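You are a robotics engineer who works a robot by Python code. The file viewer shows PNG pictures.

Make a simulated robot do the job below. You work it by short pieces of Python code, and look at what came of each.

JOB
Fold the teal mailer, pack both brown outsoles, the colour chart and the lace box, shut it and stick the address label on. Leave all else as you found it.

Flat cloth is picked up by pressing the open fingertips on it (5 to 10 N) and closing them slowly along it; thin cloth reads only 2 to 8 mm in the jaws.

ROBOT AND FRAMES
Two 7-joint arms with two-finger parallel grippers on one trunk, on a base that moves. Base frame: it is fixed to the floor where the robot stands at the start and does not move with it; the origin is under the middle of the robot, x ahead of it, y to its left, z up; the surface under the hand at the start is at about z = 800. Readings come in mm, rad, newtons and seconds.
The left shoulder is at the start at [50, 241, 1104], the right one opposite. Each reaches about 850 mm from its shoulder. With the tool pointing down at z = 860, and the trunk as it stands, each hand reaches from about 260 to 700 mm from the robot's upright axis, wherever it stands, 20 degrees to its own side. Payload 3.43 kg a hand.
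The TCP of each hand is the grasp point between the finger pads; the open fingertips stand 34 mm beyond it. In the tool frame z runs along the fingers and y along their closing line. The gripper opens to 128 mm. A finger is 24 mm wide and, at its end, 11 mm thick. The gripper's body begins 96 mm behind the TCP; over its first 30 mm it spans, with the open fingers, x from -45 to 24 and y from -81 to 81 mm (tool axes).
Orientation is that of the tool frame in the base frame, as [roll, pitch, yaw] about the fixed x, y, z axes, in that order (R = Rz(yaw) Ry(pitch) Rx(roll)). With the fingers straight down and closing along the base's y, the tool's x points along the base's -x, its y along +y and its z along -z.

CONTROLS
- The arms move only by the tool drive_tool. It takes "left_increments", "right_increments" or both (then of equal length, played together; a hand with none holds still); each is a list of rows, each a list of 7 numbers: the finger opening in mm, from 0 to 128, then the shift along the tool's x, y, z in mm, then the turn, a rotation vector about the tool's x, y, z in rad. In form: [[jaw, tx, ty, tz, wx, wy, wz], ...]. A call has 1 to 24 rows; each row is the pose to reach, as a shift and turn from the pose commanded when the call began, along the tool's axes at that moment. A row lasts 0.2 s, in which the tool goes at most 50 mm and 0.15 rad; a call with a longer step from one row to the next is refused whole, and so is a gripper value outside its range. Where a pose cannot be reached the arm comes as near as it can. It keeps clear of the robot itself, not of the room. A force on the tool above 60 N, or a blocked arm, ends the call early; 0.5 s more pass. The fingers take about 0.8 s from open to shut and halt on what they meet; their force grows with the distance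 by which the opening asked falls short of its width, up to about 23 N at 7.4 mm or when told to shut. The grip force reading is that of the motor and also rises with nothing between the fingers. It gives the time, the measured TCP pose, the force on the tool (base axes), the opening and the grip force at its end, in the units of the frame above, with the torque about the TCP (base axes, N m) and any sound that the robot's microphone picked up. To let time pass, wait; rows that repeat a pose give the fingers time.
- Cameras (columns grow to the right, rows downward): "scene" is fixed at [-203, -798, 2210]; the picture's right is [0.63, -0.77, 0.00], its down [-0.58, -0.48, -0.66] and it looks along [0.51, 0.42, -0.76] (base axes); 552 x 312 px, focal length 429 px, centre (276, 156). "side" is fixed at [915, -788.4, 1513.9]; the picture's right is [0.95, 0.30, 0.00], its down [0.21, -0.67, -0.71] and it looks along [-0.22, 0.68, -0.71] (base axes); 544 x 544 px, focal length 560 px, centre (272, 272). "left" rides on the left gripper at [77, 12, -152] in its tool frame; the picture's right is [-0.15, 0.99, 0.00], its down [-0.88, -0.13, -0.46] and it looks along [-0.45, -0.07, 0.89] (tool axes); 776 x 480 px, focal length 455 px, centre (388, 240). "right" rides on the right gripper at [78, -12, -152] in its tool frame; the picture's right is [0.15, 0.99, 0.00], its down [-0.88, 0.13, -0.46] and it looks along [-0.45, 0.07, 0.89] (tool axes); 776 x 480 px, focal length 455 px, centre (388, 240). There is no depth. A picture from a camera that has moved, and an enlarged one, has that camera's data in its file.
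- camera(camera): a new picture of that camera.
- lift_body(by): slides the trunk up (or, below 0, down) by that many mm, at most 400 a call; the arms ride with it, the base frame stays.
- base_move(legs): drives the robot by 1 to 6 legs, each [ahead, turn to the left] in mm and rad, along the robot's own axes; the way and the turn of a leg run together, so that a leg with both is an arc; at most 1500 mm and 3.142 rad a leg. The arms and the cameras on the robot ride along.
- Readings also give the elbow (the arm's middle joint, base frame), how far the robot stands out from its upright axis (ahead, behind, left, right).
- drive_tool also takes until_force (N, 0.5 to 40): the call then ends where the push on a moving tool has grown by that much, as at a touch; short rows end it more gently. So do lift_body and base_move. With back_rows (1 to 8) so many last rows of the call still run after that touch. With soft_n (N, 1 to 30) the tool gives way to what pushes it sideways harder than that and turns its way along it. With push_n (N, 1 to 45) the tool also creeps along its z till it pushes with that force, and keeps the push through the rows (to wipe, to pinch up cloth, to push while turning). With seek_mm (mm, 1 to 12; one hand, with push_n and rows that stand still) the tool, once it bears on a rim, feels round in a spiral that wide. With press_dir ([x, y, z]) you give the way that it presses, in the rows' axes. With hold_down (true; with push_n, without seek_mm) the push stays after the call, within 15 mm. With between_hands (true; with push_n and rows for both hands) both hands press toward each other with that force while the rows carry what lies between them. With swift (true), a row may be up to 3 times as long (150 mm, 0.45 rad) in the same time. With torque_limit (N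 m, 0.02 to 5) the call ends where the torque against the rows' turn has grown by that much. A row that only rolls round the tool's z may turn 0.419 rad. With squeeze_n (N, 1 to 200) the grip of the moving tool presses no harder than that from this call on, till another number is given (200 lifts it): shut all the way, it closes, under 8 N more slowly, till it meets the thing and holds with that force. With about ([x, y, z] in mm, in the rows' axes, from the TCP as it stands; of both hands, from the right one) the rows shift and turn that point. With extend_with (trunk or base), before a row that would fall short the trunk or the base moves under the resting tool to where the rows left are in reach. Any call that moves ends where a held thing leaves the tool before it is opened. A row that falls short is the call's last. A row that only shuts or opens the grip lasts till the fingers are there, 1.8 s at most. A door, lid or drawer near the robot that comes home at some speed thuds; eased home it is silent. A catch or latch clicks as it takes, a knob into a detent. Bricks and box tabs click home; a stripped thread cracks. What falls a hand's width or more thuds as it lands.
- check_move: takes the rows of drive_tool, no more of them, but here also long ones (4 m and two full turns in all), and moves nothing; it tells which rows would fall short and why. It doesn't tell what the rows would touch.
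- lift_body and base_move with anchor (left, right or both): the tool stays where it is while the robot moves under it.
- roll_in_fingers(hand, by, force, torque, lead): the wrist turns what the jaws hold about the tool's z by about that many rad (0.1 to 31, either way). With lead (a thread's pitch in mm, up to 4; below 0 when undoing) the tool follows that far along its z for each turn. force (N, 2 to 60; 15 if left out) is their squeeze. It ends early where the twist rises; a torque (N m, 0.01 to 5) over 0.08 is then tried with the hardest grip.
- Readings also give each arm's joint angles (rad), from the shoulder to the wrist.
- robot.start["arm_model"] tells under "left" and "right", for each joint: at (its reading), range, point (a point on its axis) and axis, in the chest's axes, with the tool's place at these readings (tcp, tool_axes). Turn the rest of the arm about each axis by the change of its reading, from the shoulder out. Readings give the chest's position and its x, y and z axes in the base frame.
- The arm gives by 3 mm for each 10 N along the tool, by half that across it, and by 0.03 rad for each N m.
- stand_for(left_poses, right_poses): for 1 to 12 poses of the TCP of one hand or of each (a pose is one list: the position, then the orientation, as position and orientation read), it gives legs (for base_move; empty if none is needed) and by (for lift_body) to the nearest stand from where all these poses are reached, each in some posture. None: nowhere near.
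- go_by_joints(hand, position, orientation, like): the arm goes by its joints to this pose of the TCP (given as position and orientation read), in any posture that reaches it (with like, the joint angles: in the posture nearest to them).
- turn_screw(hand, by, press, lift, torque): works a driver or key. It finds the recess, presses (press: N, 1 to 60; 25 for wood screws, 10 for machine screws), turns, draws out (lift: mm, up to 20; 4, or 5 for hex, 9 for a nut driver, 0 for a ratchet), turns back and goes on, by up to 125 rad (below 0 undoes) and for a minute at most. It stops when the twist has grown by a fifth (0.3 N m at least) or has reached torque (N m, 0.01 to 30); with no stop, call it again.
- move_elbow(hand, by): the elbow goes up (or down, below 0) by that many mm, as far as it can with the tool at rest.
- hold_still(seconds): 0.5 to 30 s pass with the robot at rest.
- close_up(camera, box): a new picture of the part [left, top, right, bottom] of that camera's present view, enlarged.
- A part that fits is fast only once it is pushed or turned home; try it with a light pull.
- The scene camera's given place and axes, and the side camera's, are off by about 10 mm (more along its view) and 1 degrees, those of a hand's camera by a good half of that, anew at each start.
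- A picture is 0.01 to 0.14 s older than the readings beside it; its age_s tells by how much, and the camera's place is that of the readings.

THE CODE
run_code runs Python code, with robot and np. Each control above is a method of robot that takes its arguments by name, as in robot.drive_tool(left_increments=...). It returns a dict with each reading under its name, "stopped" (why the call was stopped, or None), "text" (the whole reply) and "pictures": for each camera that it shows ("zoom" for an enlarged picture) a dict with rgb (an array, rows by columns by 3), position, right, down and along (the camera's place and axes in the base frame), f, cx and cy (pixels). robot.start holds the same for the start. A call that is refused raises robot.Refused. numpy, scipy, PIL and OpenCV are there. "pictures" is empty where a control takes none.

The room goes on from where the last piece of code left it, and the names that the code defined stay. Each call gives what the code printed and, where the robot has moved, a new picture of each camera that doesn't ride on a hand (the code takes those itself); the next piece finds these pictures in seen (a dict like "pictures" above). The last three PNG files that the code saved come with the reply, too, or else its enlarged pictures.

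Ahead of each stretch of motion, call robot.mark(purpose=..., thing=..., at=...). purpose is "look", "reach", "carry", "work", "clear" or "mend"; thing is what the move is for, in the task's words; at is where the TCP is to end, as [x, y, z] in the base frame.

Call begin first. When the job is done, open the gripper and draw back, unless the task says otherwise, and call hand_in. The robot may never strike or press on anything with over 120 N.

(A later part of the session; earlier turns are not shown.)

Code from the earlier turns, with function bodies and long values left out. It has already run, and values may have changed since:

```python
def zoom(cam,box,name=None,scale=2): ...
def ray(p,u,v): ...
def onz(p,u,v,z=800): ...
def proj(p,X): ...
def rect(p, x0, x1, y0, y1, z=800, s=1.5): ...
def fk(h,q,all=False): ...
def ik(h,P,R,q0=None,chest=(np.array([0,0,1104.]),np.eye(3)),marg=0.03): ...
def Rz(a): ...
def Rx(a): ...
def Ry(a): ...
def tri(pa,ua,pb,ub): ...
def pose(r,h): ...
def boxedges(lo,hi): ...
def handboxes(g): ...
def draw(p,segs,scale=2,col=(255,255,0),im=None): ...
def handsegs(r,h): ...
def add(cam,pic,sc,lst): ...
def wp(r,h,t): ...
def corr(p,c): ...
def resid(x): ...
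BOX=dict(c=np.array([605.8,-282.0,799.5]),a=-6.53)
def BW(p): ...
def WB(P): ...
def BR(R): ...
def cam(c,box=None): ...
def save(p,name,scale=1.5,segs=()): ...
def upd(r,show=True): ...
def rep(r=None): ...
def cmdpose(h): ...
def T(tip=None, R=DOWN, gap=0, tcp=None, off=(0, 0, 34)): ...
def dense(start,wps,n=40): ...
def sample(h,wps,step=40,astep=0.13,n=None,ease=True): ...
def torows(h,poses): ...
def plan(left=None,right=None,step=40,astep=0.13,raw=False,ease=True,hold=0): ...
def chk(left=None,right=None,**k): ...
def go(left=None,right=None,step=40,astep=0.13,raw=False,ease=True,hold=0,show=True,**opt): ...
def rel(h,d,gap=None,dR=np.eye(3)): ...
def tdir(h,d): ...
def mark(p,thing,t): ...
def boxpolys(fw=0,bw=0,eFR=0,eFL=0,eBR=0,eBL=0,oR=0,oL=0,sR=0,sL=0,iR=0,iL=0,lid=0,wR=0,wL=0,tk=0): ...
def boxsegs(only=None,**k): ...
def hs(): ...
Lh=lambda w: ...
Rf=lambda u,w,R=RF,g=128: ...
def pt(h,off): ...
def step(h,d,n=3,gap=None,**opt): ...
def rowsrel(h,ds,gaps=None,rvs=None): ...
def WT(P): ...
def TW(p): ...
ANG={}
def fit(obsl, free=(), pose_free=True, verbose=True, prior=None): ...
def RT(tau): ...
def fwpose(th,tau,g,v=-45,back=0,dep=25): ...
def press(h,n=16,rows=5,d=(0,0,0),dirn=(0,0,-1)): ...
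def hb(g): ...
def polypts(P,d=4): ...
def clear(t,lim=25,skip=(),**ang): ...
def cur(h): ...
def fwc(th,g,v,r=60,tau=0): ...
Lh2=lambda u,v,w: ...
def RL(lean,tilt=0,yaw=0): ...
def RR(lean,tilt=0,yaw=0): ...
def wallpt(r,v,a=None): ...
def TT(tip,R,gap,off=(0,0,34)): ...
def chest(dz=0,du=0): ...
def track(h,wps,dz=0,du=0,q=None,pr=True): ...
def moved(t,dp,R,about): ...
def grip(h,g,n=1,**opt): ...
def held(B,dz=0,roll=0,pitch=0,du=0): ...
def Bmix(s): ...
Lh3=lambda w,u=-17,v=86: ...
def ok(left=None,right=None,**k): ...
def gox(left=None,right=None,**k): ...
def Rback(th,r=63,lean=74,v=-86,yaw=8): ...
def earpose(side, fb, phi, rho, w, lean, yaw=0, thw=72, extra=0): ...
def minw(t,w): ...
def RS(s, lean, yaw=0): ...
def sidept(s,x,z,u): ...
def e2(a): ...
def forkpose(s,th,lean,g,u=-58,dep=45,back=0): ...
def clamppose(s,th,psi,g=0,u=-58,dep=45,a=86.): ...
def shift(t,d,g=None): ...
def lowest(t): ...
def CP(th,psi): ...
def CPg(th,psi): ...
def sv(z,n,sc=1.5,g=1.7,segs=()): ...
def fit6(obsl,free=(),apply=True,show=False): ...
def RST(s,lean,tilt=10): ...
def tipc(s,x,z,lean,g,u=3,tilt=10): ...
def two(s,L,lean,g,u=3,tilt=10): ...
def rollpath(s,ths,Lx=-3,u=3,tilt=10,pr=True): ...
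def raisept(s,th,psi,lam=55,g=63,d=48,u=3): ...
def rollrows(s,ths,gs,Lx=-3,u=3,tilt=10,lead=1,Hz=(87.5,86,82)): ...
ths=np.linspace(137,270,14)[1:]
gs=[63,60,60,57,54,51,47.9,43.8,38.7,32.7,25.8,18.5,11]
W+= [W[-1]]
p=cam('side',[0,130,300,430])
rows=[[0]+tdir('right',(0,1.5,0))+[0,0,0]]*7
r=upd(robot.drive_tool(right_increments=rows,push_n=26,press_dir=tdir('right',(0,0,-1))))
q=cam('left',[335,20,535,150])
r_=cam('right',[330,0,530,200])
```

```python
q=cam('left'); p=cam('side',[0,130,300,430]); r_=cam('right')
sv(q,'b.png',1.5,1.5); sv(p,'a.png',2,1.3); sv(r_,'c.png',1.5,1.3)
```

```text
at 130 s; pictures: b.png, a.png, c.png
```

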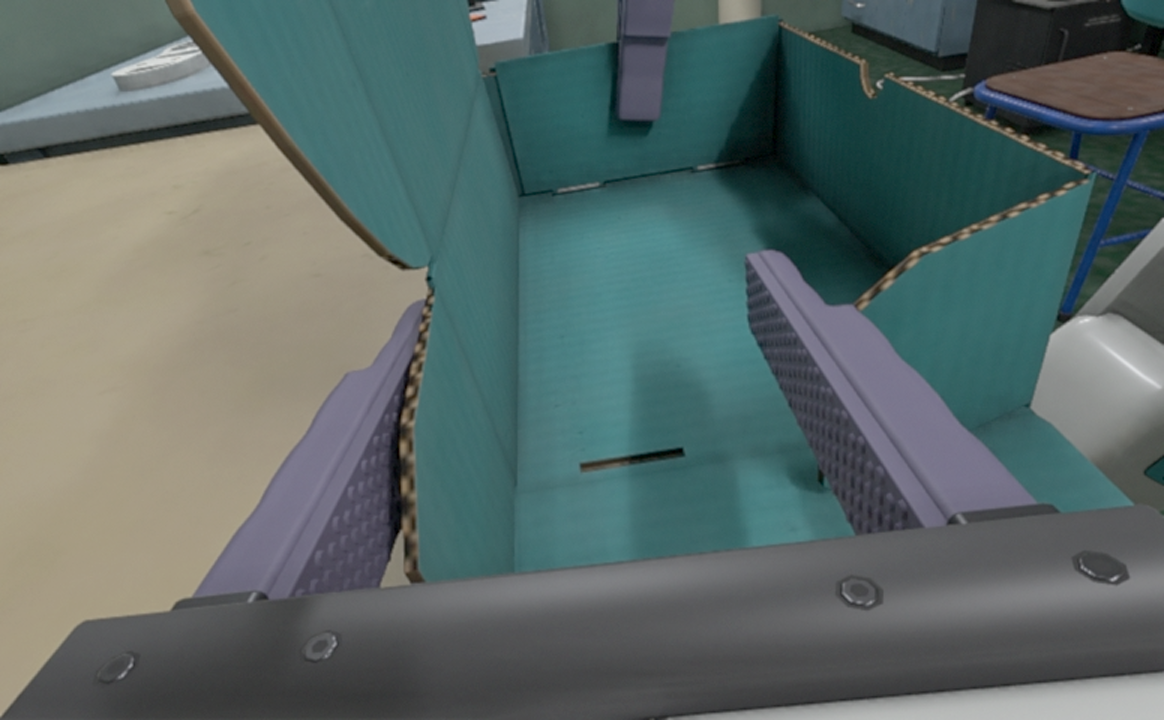

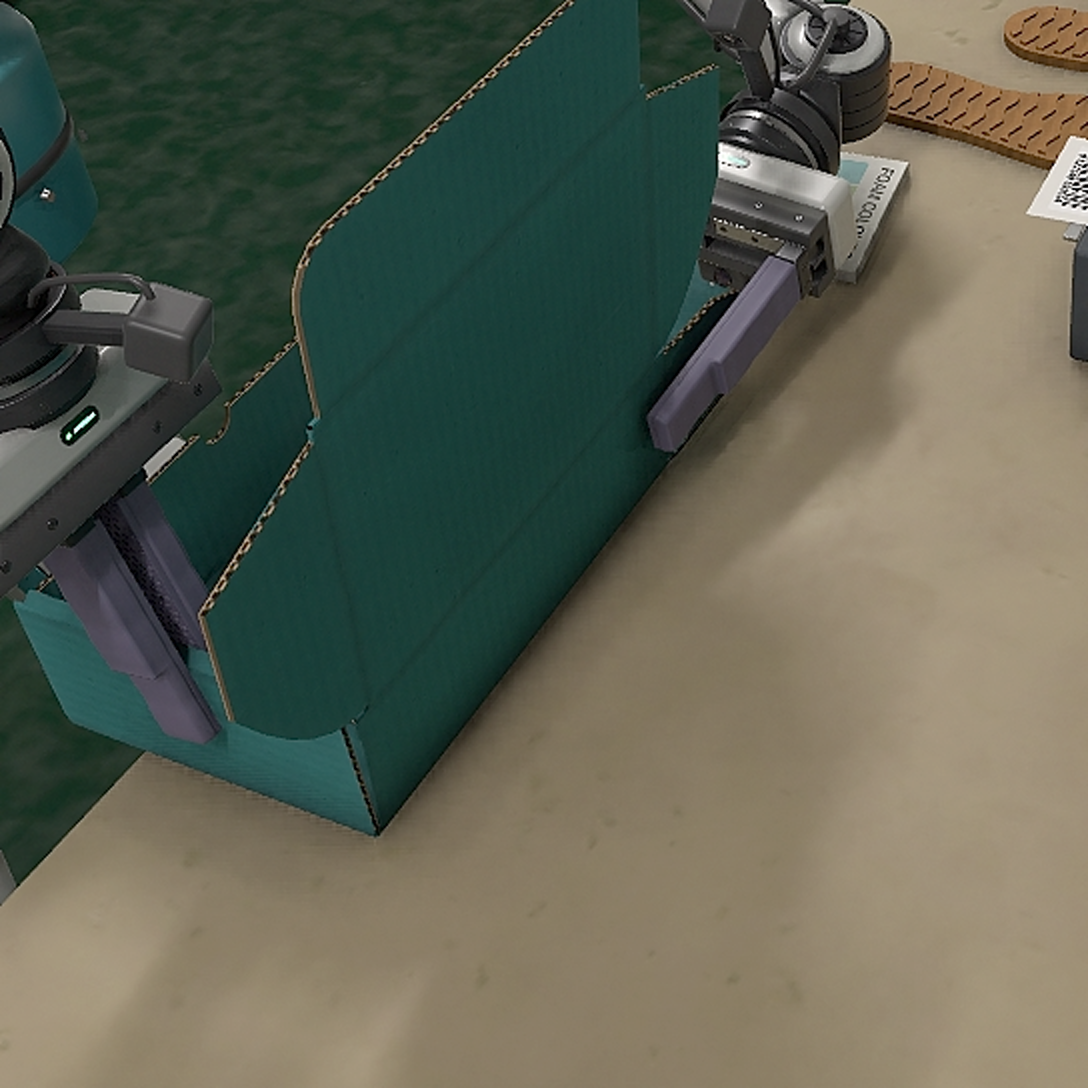

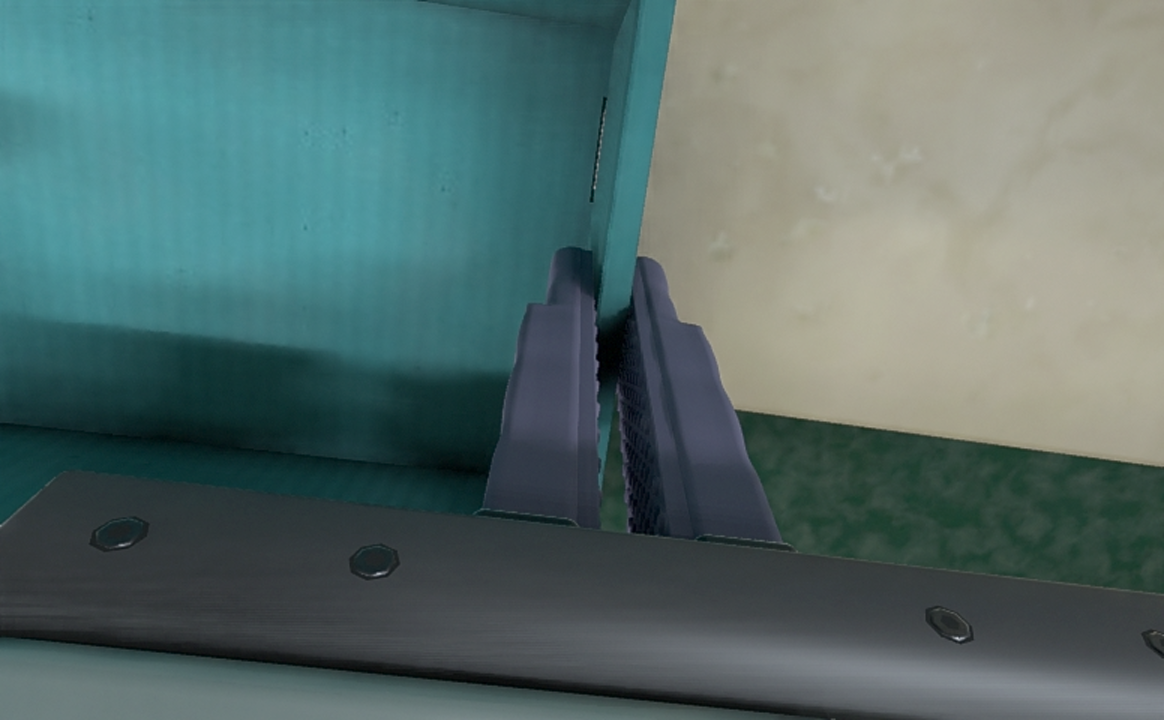

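```python
ANG.update(oR=90,sR=50,iR=130,eFR=90,eBR=90,fw=91,bw=87,eFL=71)
fit6([(p,2,[((313,428),'tuck',0),((203,616),'wR',4),((378,834),'base',1),((716,66),'wL',4),((17,601),'oR',1),((72,722),'base',0)]),
 (r_,1.5,[((612,45),'base',1)]),
 (q,1.5,[((1092,174),'front',2),((781,22),'front',1),((1031,407),'base',3),((516,488),'base',2),((429,272),'back',2),((918,253),'eFL',4),((414,573),'eBL',3),((520,196),'base',1),((776,156),'base',0)])],free=['fw','bw','eFL','lid'],show=True)
rep()
```

```text
box [ 440.  -234.3] yaw -5.28 table [-170.1   28.5    0. ] dz,roll,pitch [-1.7  0.1 -0.2] {'fw': 92.7, 'bw': 85.1, 'eFL': 74.7, 'lid': -0.7} res 7.9 1.93
side tuck 0 [ 1.3 -2.5]
side wR 4 [-0.5  1.1]
side base 1 [ 1.  -0.5]
side wL 4 [-0.7  1. ]
side oR 1 [-1.2 -0.6]
side base 0 [ 0.5 -1.5]
right base 1 [ 7.9 -5.7]
left front 2 [ 0.6 -0.5]
left front 1 [0.2 1.3]
left base 3 [3.1 0.3]
left base 2 [-0.6  0.5]
left back 2 [-0.4  0.1]
left eFL 4 [-0.2  0.5]
left eBL 3 [ 0.3 -1.1]
left base 1 [-0.3  2.6]
left base 0 [4.9 0.4]
t 129.8 stopped: None | right joints allow a turn about the tool's z of: [1.396, -4.538]
  l tcp [ 49.6 137.7  52.2] tip [ 47.5 104.1  47.6] F [3.2 1.3 4.2] T [ 0.03  0.22 -0.09] gap 89.0 0.0 z [-0.06 -0.99 -0.14] q [ 0.62  0.94 -0.93  1.54 -0.56  1.13 -1.71]
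  r tcp [  -0. -125.   76.] tip [   6.1 -125.2   42.6] F [-2.2 -2.9 26.8] T [-0.06  0.25  0.33] gap 8.1 23.0 z [ 0.18 -0.01 -0.98] q [ 2.08  0.6  -2.1   2.22 -1.55  1.14  1.53]
at 130 s; pictures: none, as the robot has not moved
```

```python
fit6([(p,2,[((313,428),'tuck',0),((203,616),'wR',4),((378,834),'base',1),((716,66),'wL',4),((17,601),'oR',1),((72,722),'base',0)]),
 (q,1.5,[((1092,174),'front',2),((781,22),'front',1),((1031,407),'base',3),((516,488),'base',2),((429,272),'back',2),((918,253),'eFL',4),((414,573),'eBL',3)])],free=['fw','bw','eFL','lid'])
dv=pt('right',(0,0,34))[1]+122.8; print('dv',dv); BOX['c']=BW((0,dv*0.7,0)); rep()
pol=boxpolys(**ANG); print(pol['eBL'].round(1))
g=16; R80=RL(80,0,-2)
def earL(phi,rho,w=44,g=16,R=R80):
    f=np.radians(phi); h=np.array([82.5+(w-1.5)/np.tan(np.radians(ANG['bw'])),124.8,w])
    d=np.array([-np.sin(f),np.cos(f),0]); nn=np.array([np.cos(f),np.sin(f),0])
    # rear finger's tip: pad edge at y=-g/2, outer edge at y=-g/2-11
    cs=np.array([[x,y,0] for x in(-12,12) for y in(-g/2,-g/2-10)],float)@R.T
    return T(h+rho*d+nn*(1.5-np.min(cs@nn)),R,g)
W=[T((53,108,49),RL(82,0,-3),91),T((56,165,47),RL(81,0,-3),88),T((75,184,45),R80,44)]+[earL(a,r) for a,r in((0,60),(20,60),(45,58),(70,57),(95,56),(120,55),(140,54),(152,54))]
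for t,a in zip(W,(0,0,0,0,20,45,70,95,120,140,152)): print(a,WB(t[0]+34*t[1][:,2]).round(1),clear(t,10,eBL=a),lowest(t))
W2=[T((40,62,100),RL(81),30),T((8,-20,112),RL(82),62),T((-2,-128,108),RL(82),72),T((-2,-128,97),RL(82),72)]
for t in W2: print(clear(t,15,eBL=75))
chk(left=W+W2)
track('left',W[::3]+W2)
```

```text
box [ 440.8 -235.6] yaw -5.26 table [-169.2   27.3    0. ] dz,roll,pitch [-1.8 -0.2 -0.2] {'fw': 91.8, 'bw': 85.5, 'eFL': 74.0, 'lid': -1.1} res 2.5 0.81
dv -1.2124527206349
t 129.8 stopped: None | right joints allow a turn about the tool's z of: [1.396, -4.538]
  l tcp [ 48.8 139.8  52.2] tip [ 46.6 106.2  47.6] F [3.2 1.3 4.2] T [ 0.03  0.22 -0.09] gap 89.0 0.0 z [-0.06 -0.99 -0.14] q [ 0.62  0.94 -0.93  1.54 -0.56  1.13 -1.71]
  r tcp [  -1. -123.   76.] tip [   5.2 -123.2   42.6] F [-2.2 -2.9 26.8] T [-0.06  0.25  0.33] gap 8.1 23.0 z [ 0.18 -0.01 -0.98] q [ 2.08  0.6  -2.1   2.22 -1.55  1.14  1.53]
[[ 82.7 124.8   4. ]
 [ 82.7 198.    4. ]
 [ 82.9 201.2   7. ]
 [ 87.  201.2  58.8]
 [ 87.9 176.4  71. ]
 [ 88.2 124.8  74.8]]
0 [ 53. 108.  49.] [(2.7, 'eFL', 'r1'), (5.7, 'eFL', 'f1')] {}
0 [ 56. 165.  47.] [] {}
0 [ 75. 184.  45.] [] {}
0 [ 79.4 184.8  44. ] [(0.7, 'eBL', 'f2')] {}
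20 [ 60.5 179.4  44. ] [(0.8, 'eBL', 'f2'), (6.0, 'eBL', 'f1')] {}
45 [ 43.1 164.1  44. ] [(-4.2, 'eBL', 'f1'), (1.7, 'eBL', 'f2')] {}
70 [ 32.6 145.2  44. ] [(-4.5, 'eBL', 'f1'), (1.7, 'eBL', 'f2')] {}
95 [ 29.5 125.7  44. ] [(1.9, 'eBL', 'f2'), (4.8, 'eBL', 'f1')] {}
120 [ 31.8 108.4  44. ] [(1.8, 'eBL', 'f2')] {}
140 [38.1 94.3 44. ] [(1.5, 'eBL', 'f2')] {}
152 [44.1 85.8 44. ] [(1.4, 'eBL', 'f2')] {}
[(3.0, 'wL', 'body')]
[]
[(11.9, 'iR', 'f1'), (11.9, 'iR', 'f2')]
[(1.0, 'iR', 'f1'), (1.0, 'iR', 'f2'), (4.8, 'oR', 'f1'), (4.8, 'oR', 'f2'), (10.2, 'eBR', 'f2'), (13.4, 'eFR', 'f1'), (13.8, 'eBL', 'joint')]
14 rows: every row is in reach
   l err 0.0 q [ 0.63  0.94 -0.93  1.53 -0.57  1.13 -1.71] elbow [-382.  516.  151.]
   l err 0.0 q [ 0.68  0.97 -0.9   1.31 -0.55  1.34 -1.76] elbow [-379.  522.  165.]
   l err 0.0 q [ 0.57  1.06 -0.9   1.59 -0.53  1.14 -1.76] elbow [-409.  538.  171.]
   l err 0.0 q [ 0.61  0.98 -0.95  1.64 -0.6   1.03 -1.68] elbow [-390.  523.  156.]
   l err 0.0 q [ 0.68  1.   -0.95  1.8  -0.62  0.88 -1.52] elbow [-383.  526.  169.]
   l err 0.0 q [ 0.75  0.89 -1.08  1.97 -0.77  0.63 -1.36] elbow [-358.  506.  156.]
   l err 0.0 q [ 0.94  0.63 -1.36  1.93 -0.97  0.35 -1.14] elbow [-291.  443.  152.]
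   l err 0.0 q [ 0.91  0.62 -1.34  1.91 -0.97  0.37 -1.18] elbow [-296.  441.  144.]
at 130 s; pictures: scene, side
```

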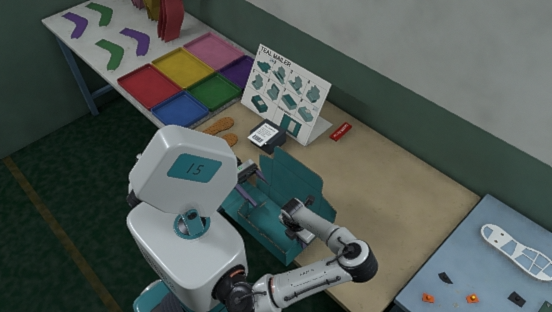

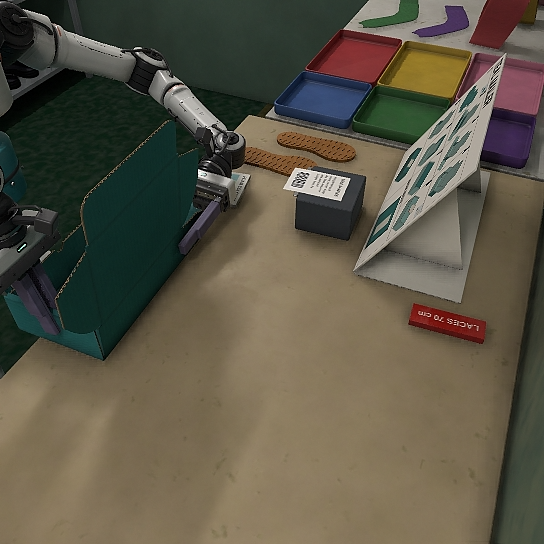

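```python
W=[T((53,108,50),RL(82,0,-3),91),T((56,165,47),RL(81,0,-3),80),T((74,186,45),R80,36)]+[earL(a,r,g=18) for a,r in((0,62),(20,62),(40,62),(60,62),(75,61),(92,56),(118,54),(140,54),(152,54))]
for t,a in zip(W[3:],(0,20,40,60,75,92,118,140,152)): print(a,clear(t,6,eBL=a))
mark('work','teal mailer: fold back-left ear in',W[-1])
gox(left=W,step=20)
q=cam('left'); sv(q,'b.png',1,1.5)
W2=[T((32,80,98),RL(81),30),T((8,-10,114),RL(82),66),T((-2,-128,110),RL(82),72)]
mark('reach','teal mailer: top of right wall',W2[-1])
gox(left=W2,step=40)
ANG['eBL']=75
q=cam('left'); p=cam('side',[0,130,300,430])
sv(q,'c.png',1.5,1.5,boxsegs(['oR','iR'],**ANG)); sv(p,'a.png',2,1.3)
```

```text
0 [(0.8, 'eBL', 'f2')]
20 [(1.1, 'eBL', 'f2')]
40 [(1.5, 'eBL', 'f1'), (1.6, 'eBL', 'f2')]
60 [(-3.8, 'eBL', 'f1'), (2.0, 'eBL', 'f2')]
75 [(-3.0, 'eBL', 'f1'), (2.0, 'eBL', 'f2')]
92 [(1.9, 'eBL', 'f2'), (3.6, 'eBL', 'f1')]
118 [(1.7, 'eBL', 'f2')]
140 [(1.7, 'eBL', 'f2')]
152 [(1.4, 'eBL', 'f2')]
t 132.8 stopped: stopped in row 13 (left hand): the held thing left the tool; the commanded pose is now the measured one | left joints allow a turn about the tool's z of: [1.571, -5.411] / stopped in row 13 (left hand): the held thing left the tool; the commanded pose is now the measured one
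  l tcp [ 33.5 147.2  47.5] tip [ 32.5 113.8  41.5] F [-0.7  0.6 -0.2] T [0.03 0.01 0.  ] gap 18.0 0.0 z [-0.03 -0.98 -0.18] q [ 0.55  1.01 -0.89  1.64 -0.59  1.07 -1.71]
  r tcp [  -0.1 -123.8   74.9] tip [   6.1 -124.2   41.5] F [-1.  -0.1  3.4] T [-0.02 -0.13 -0.05] gap 8.1 23.2 z [ 0.18 -0.01 -0.98] q [ 2.09  0.6  -2.1   2.21 -1.55  1.15  1.56]
t 135.5 stopped: None | left joints allow a turn about the tool's z of: [2.094, -5.934]
  l tcp [ -2.6 -93.  114.8] tip [  -2.9 -126.7  110. ] F [-0.1  0.5 -0.8] T [-0.01  0.01  0.02] gap 71.2 0.0 z [-0.01 -0.99 -0.14] q [ 0.89  0.62 -1.29  1.93 -1.06  0.4  -1.08]
  r tcp [  -0.6 -123.6   74.9] tip [   5.7 -124.    41.5] F [-0.2 -0.2  2.6] T [-0.01 -0.22  0.01] gap 8.0 23.3 z [ 0.18 -0.01 -0.98] q [ 2.08  0.6  -2.11  2.22 -1.55  1.14  1.56]
at 136 s; pictures: scene, side, b.png, c.png, a.png
```

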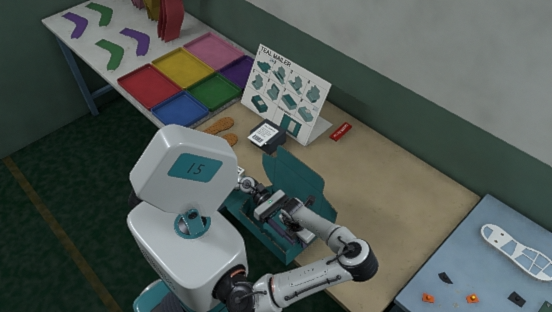

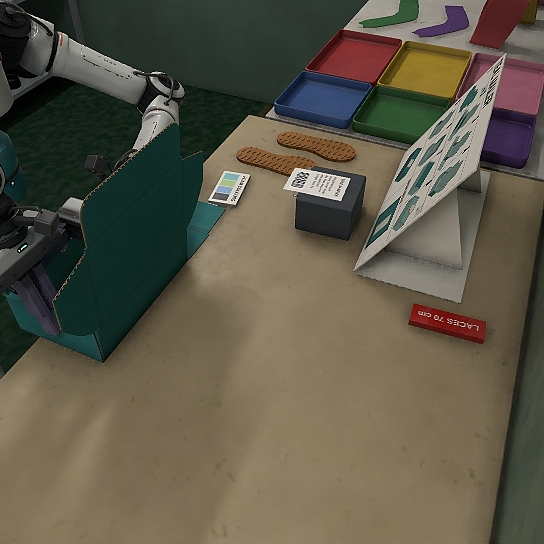

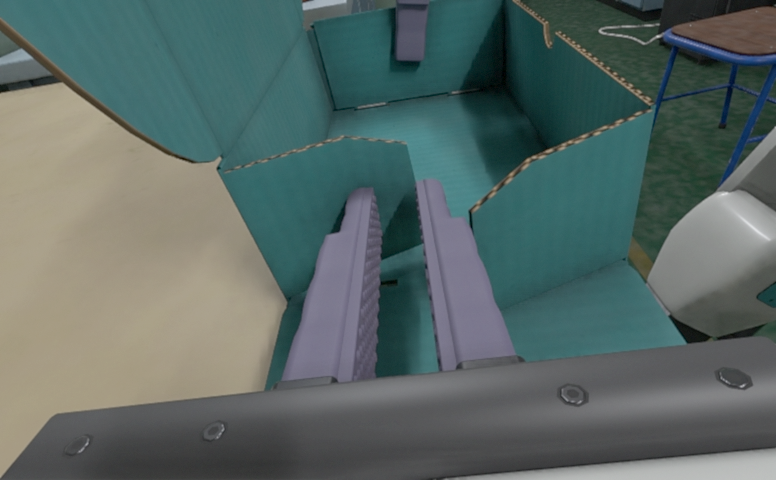

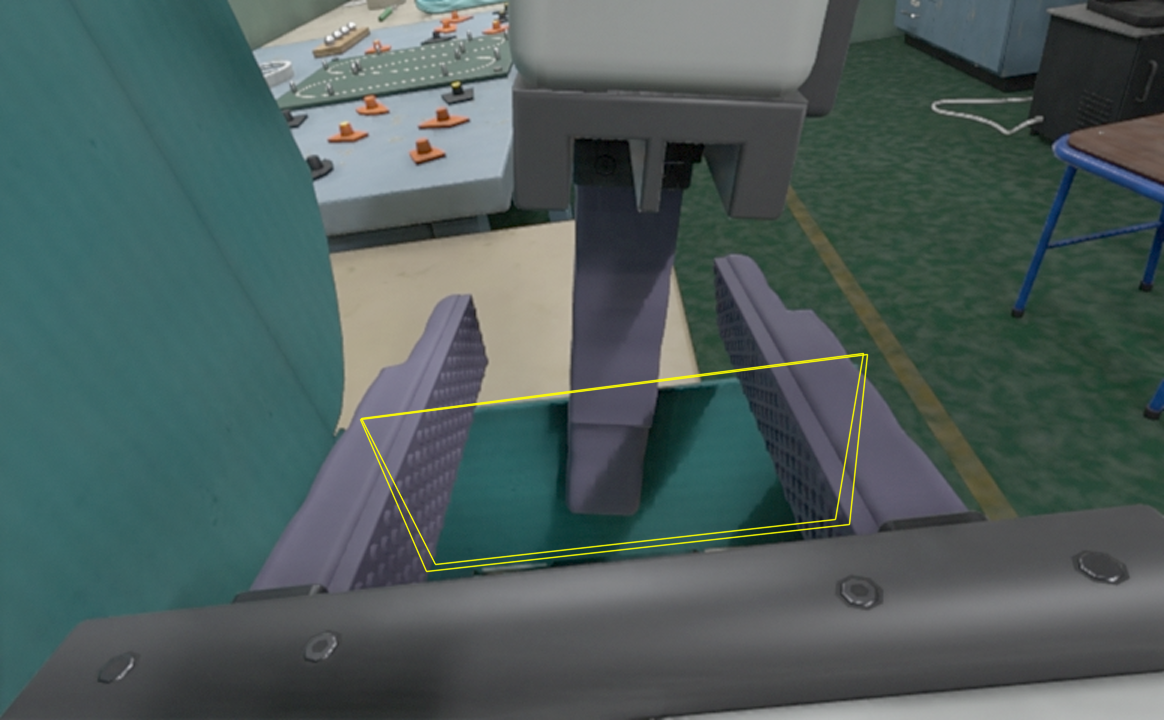

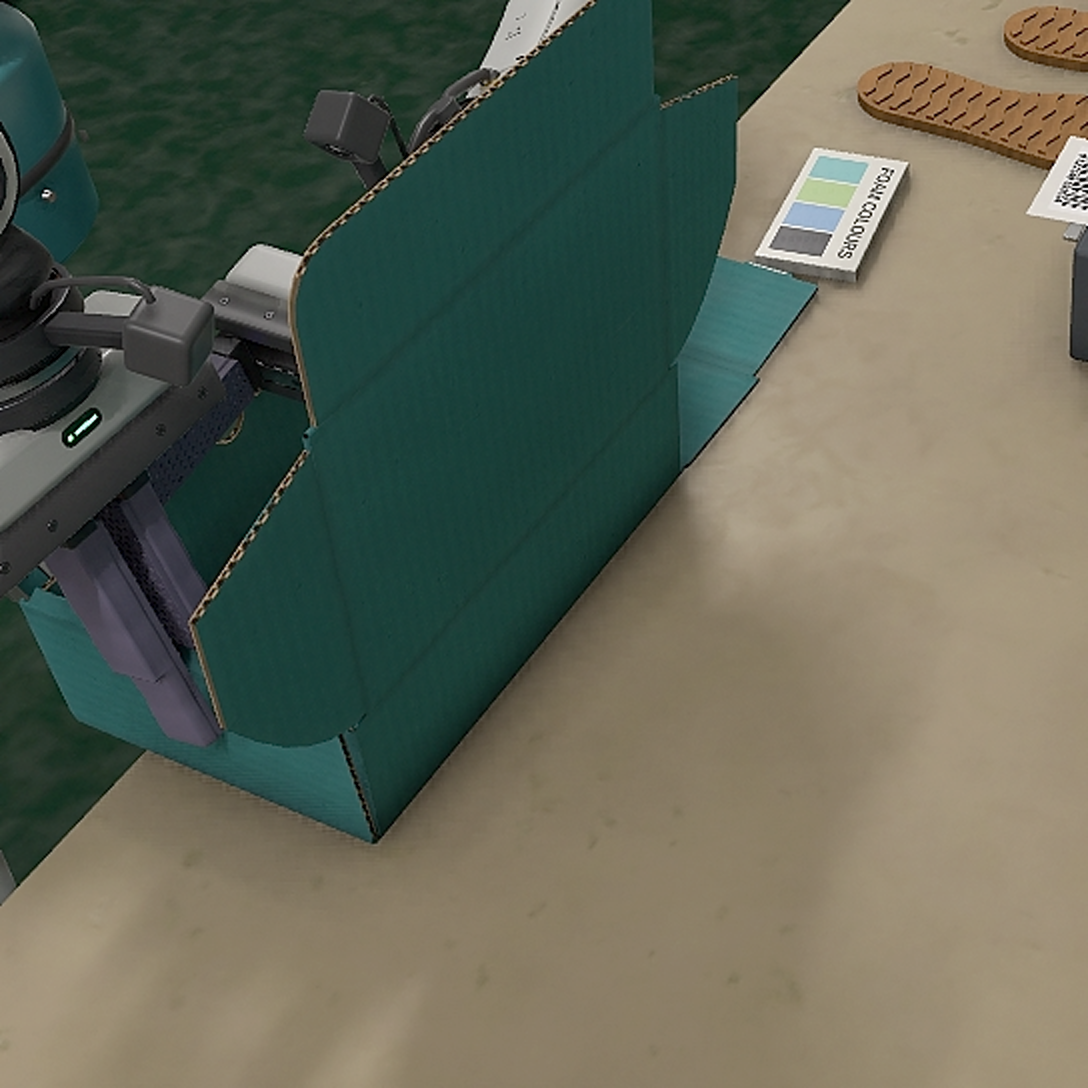

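```python
def goc(*a,**k):
    r=gox(*a,**k)
    if r['stopped']: raise Exception('stopped: '+r['stopped'])
    return r
t=T((-2,-128,96),RL(82),72)
mark('work','teal mailer: press right wall top down',t)
rows=[[72]+tdir('left',(0,0,-z))+[0,0,0] for z in (7,12,14,15,15,15,15,15,15)]
r=upd(robot.drive_tool(left_increments=rows,push_n=38,press_dir=tdir('left',(0,0,-1)),hold_down=True))
print(r['text'])
q=cam('left',[250,220,600,420]); r_=cam('right',[330,0,530,200])
sv(q,'b.png',1.5,1.5); sv(r_,'c.png',1.5,1.3)
```

```text
t 137.5 stopped: None | left joints allow a turn about the tool's z of: [1.92, -6.109]
  l tcp [ -1.9 -93.2  96.5] tip [  -2.2 -127.1   93.6] F [-2.5  7.  36.8] T [-0.93  0.16 -0.06] gap 70.8 0.2 z [-0.01 -1.   -0.09] q [ 0.74  0.58 -1.19  1.87 -0.99  0.46 -1.26]
  r tcp [  -0.6 -123.    74.9] tip [   5.7 -123.4   41.5] F [ 4.5 -3.   1.5] T [0.16 0.1  0.07] gap 8.1 22.9 z [ 0.18 -0.01 -0.98] q [ 2.08  0.61 -2.11  2.21 -1.56  1.14  1.56]
clock: 137.5
left_position: [430.3, -329.1, 896.5]
left_orientation: [-3.111, -1.484, -1.702]
left_ft_force: [-1.8, 7.2, 36.8]
left_mean force: [-1.65, 7.88, 36.46]
left_still pressing with: 38
left_ft_torque: [-0.91, 0.24, -0.06]
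left_finger_gap: 70.8
left_finger_force: 0.2
left_joint angles: [0.744, 0.583, -1.192, 1.866, -0.991, 0.464, -1.262]
left_elbow: [338.3, 181.7, 912.6]
right_position: [428.9, -358.9, 874.9]
right_orientation: [3.138, -0.186, -0.125]
right_ft_force: [4.2, -3.4, 1.5]
right_mean force: [2.83, -3.93, 1.81]
right_ft_torque: [0.17, 0.08, 0.07]
right_finger_gap: 8.1
right_finger_force: 22.9
right_joint angles: [2.08, 0.606, -2.108, 2.213, -1.555, 1.143, 1.555]
right_elbow: [305.5, -620.4, 1225.2]
left joints allow a turn about the tool's z of: [1.92, -6.109]
trunk travel left (down, up): [-275.0, 126.0]
robot x, y, heading: [65.3, -188.4, -0.1]
stands out: [447.0, 280.0, 464.0, 472.0]
chest position: [63.1, -187.1, 1103.4]
chest axes: [[0.9949, -0.1013, 0.0023], [0.1013, 0.9949, -0.0012], [-0.0022, 0.0014, 1.0]]
at 138 s; pictures: scene, side, b.png, c.png
```

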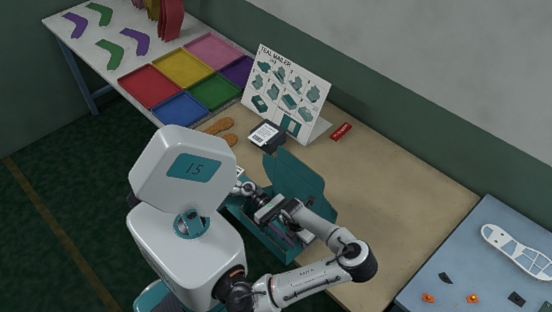

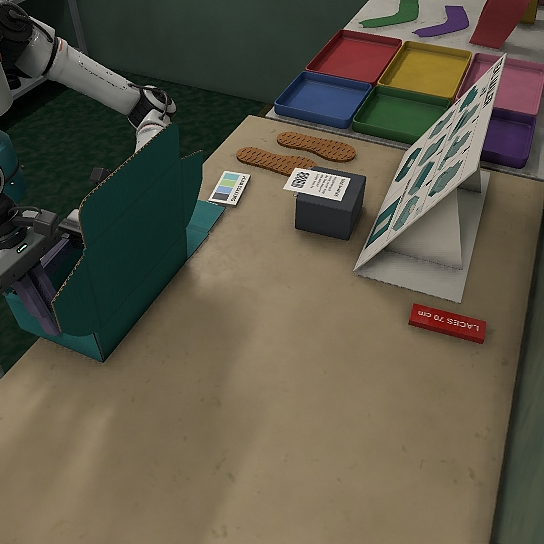

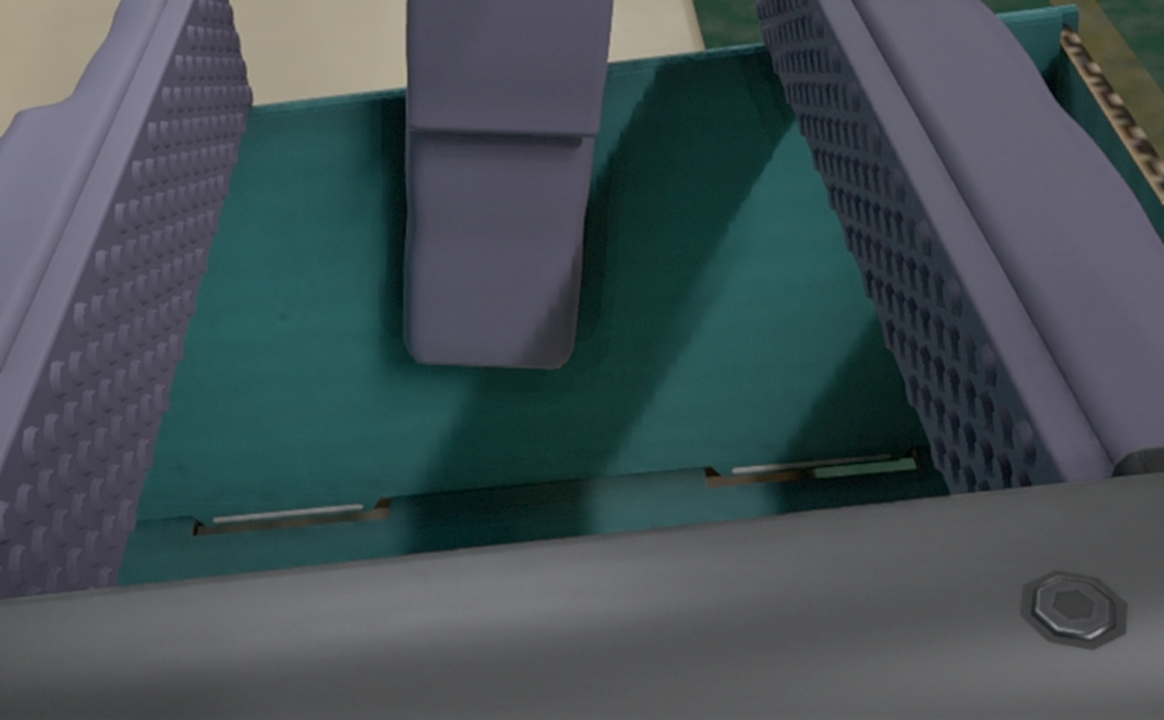

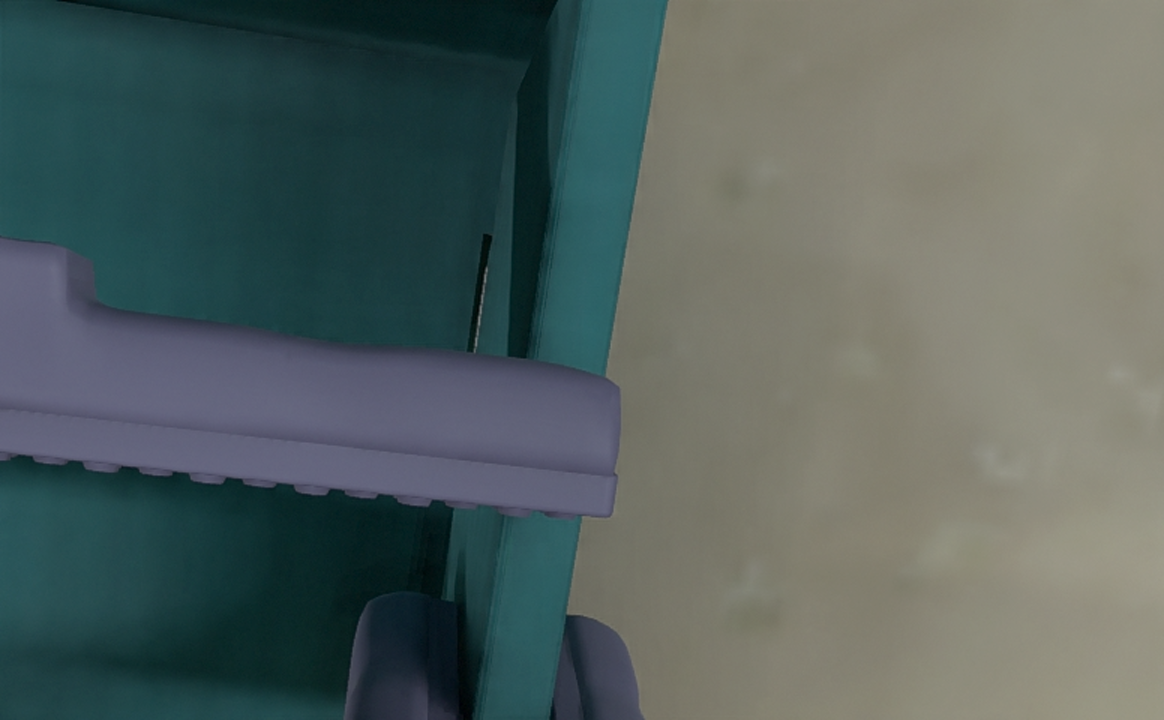

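```python
a=cam('left',[290,345,390,405]); b=cam('left',[450,325,550,385]); c=cam('left',[520,200,620,270])
sv(a,'a.png',1.5,1.8); sv(b,'b.png',1.5,1.8); sv(c,'c.png',1.5,1.6)
```

```text
at 138 s; pictures: a.png, b.png, c.png
```

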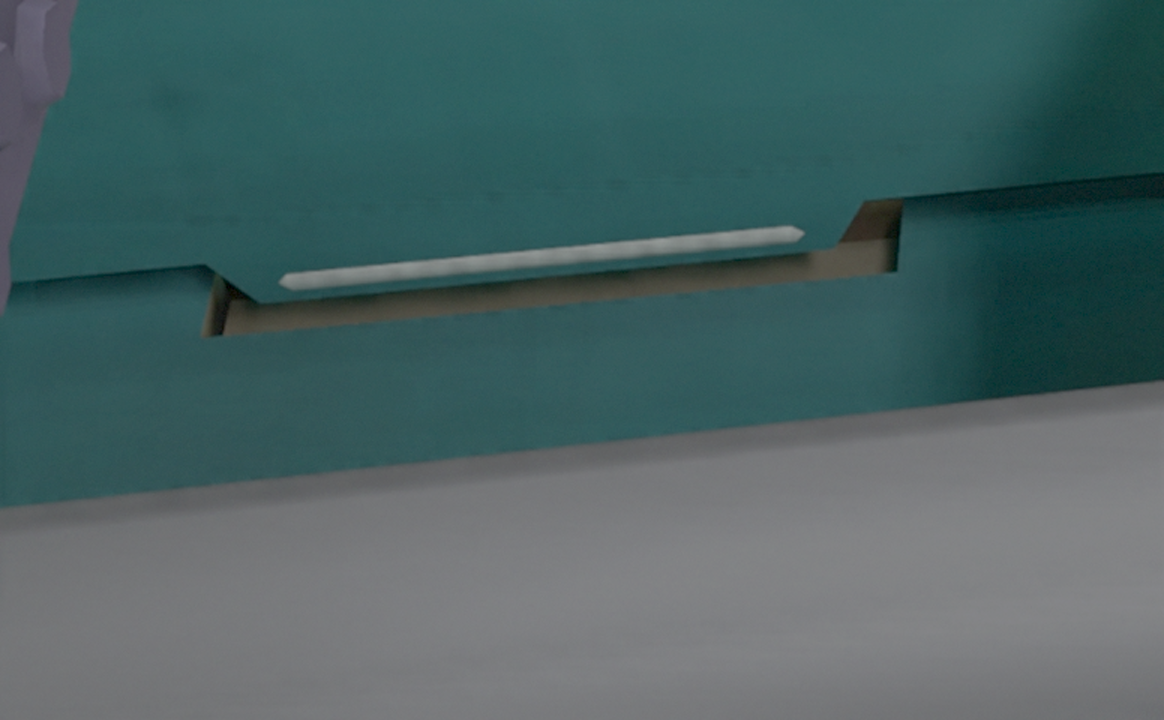

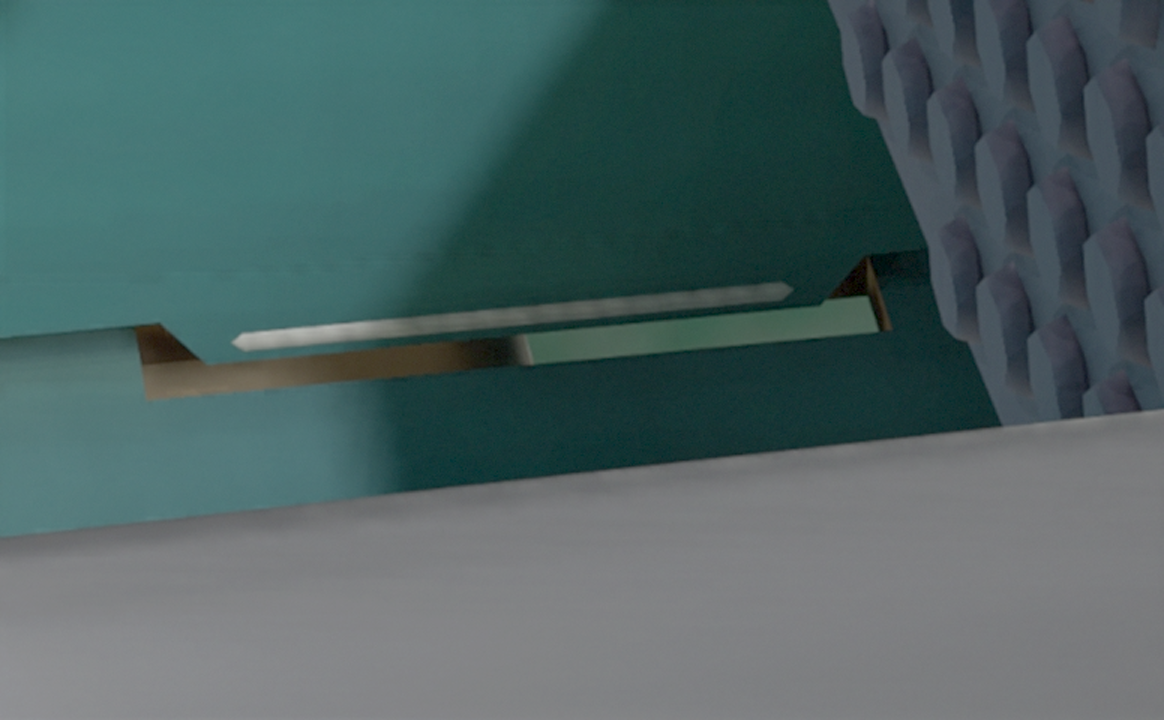

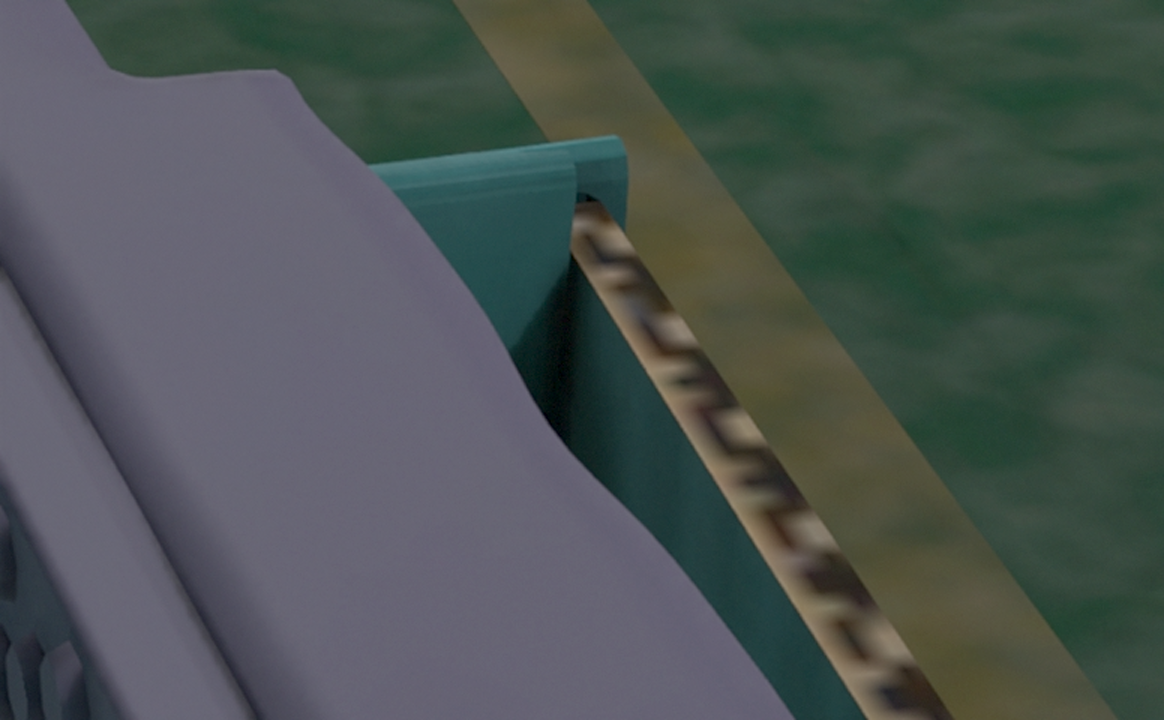

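```python
mark('work','teal mailer: press right tabs into slots',rel('right',(0,0,-7)))
rows=[[0]+tdir('right',(0,0,-z))+[0,0,0] for z in (0,2,4.5,7,7)]
r=upd(robot.drive_tool(right_increments=rows,squeeze_n=12))
print([l for l in r['text'].split('\n') if 'sound' in l or 'click' in l or 'pressing' in l])
a=cam('left',[280,320,560,410]); c=cam('left',[520,200,620,270]); r_=cam('right',[330,0,530,200])
sv(a,'a.png',1.5,1.8); sv(r_,'b.png',1.5,1.4); sv(c,'c.png',1.5,1.6)
```

```text
t 139.2 stopped: None | right joints allow a turn about the tool's z of: [1.396, -4.538] / heard: click, click
  l tcp [ -1.4 -92.5  95.5] tip [  -1.6 -126.4   92.6] F [-1.4  8.4 35.9] T [-0.92  0.17 -0.09] gap 70.8 0.0 z [-0.01 -1.   -0.09] q [ 0.74  0.58 -1.19  1.86 -0.99  0.47 -1.27]
  r tcp [  -1.1 -122.3   73. ] tip [   5.2 -122.7   39.6] F [ 0.7 -4.6 11.8] T [0.14 0.09 0.07] gap 9.4 11.3 z [ 0.19 -0.01 -0.98] q [ 2.08  0.6  -2.11  2.21 -1.57  1.14  1.56]
['left_still pressing with: 38', 'heard: click, click']
at 139 s; pictures: scene, side, a.png, b.png, c.png
```

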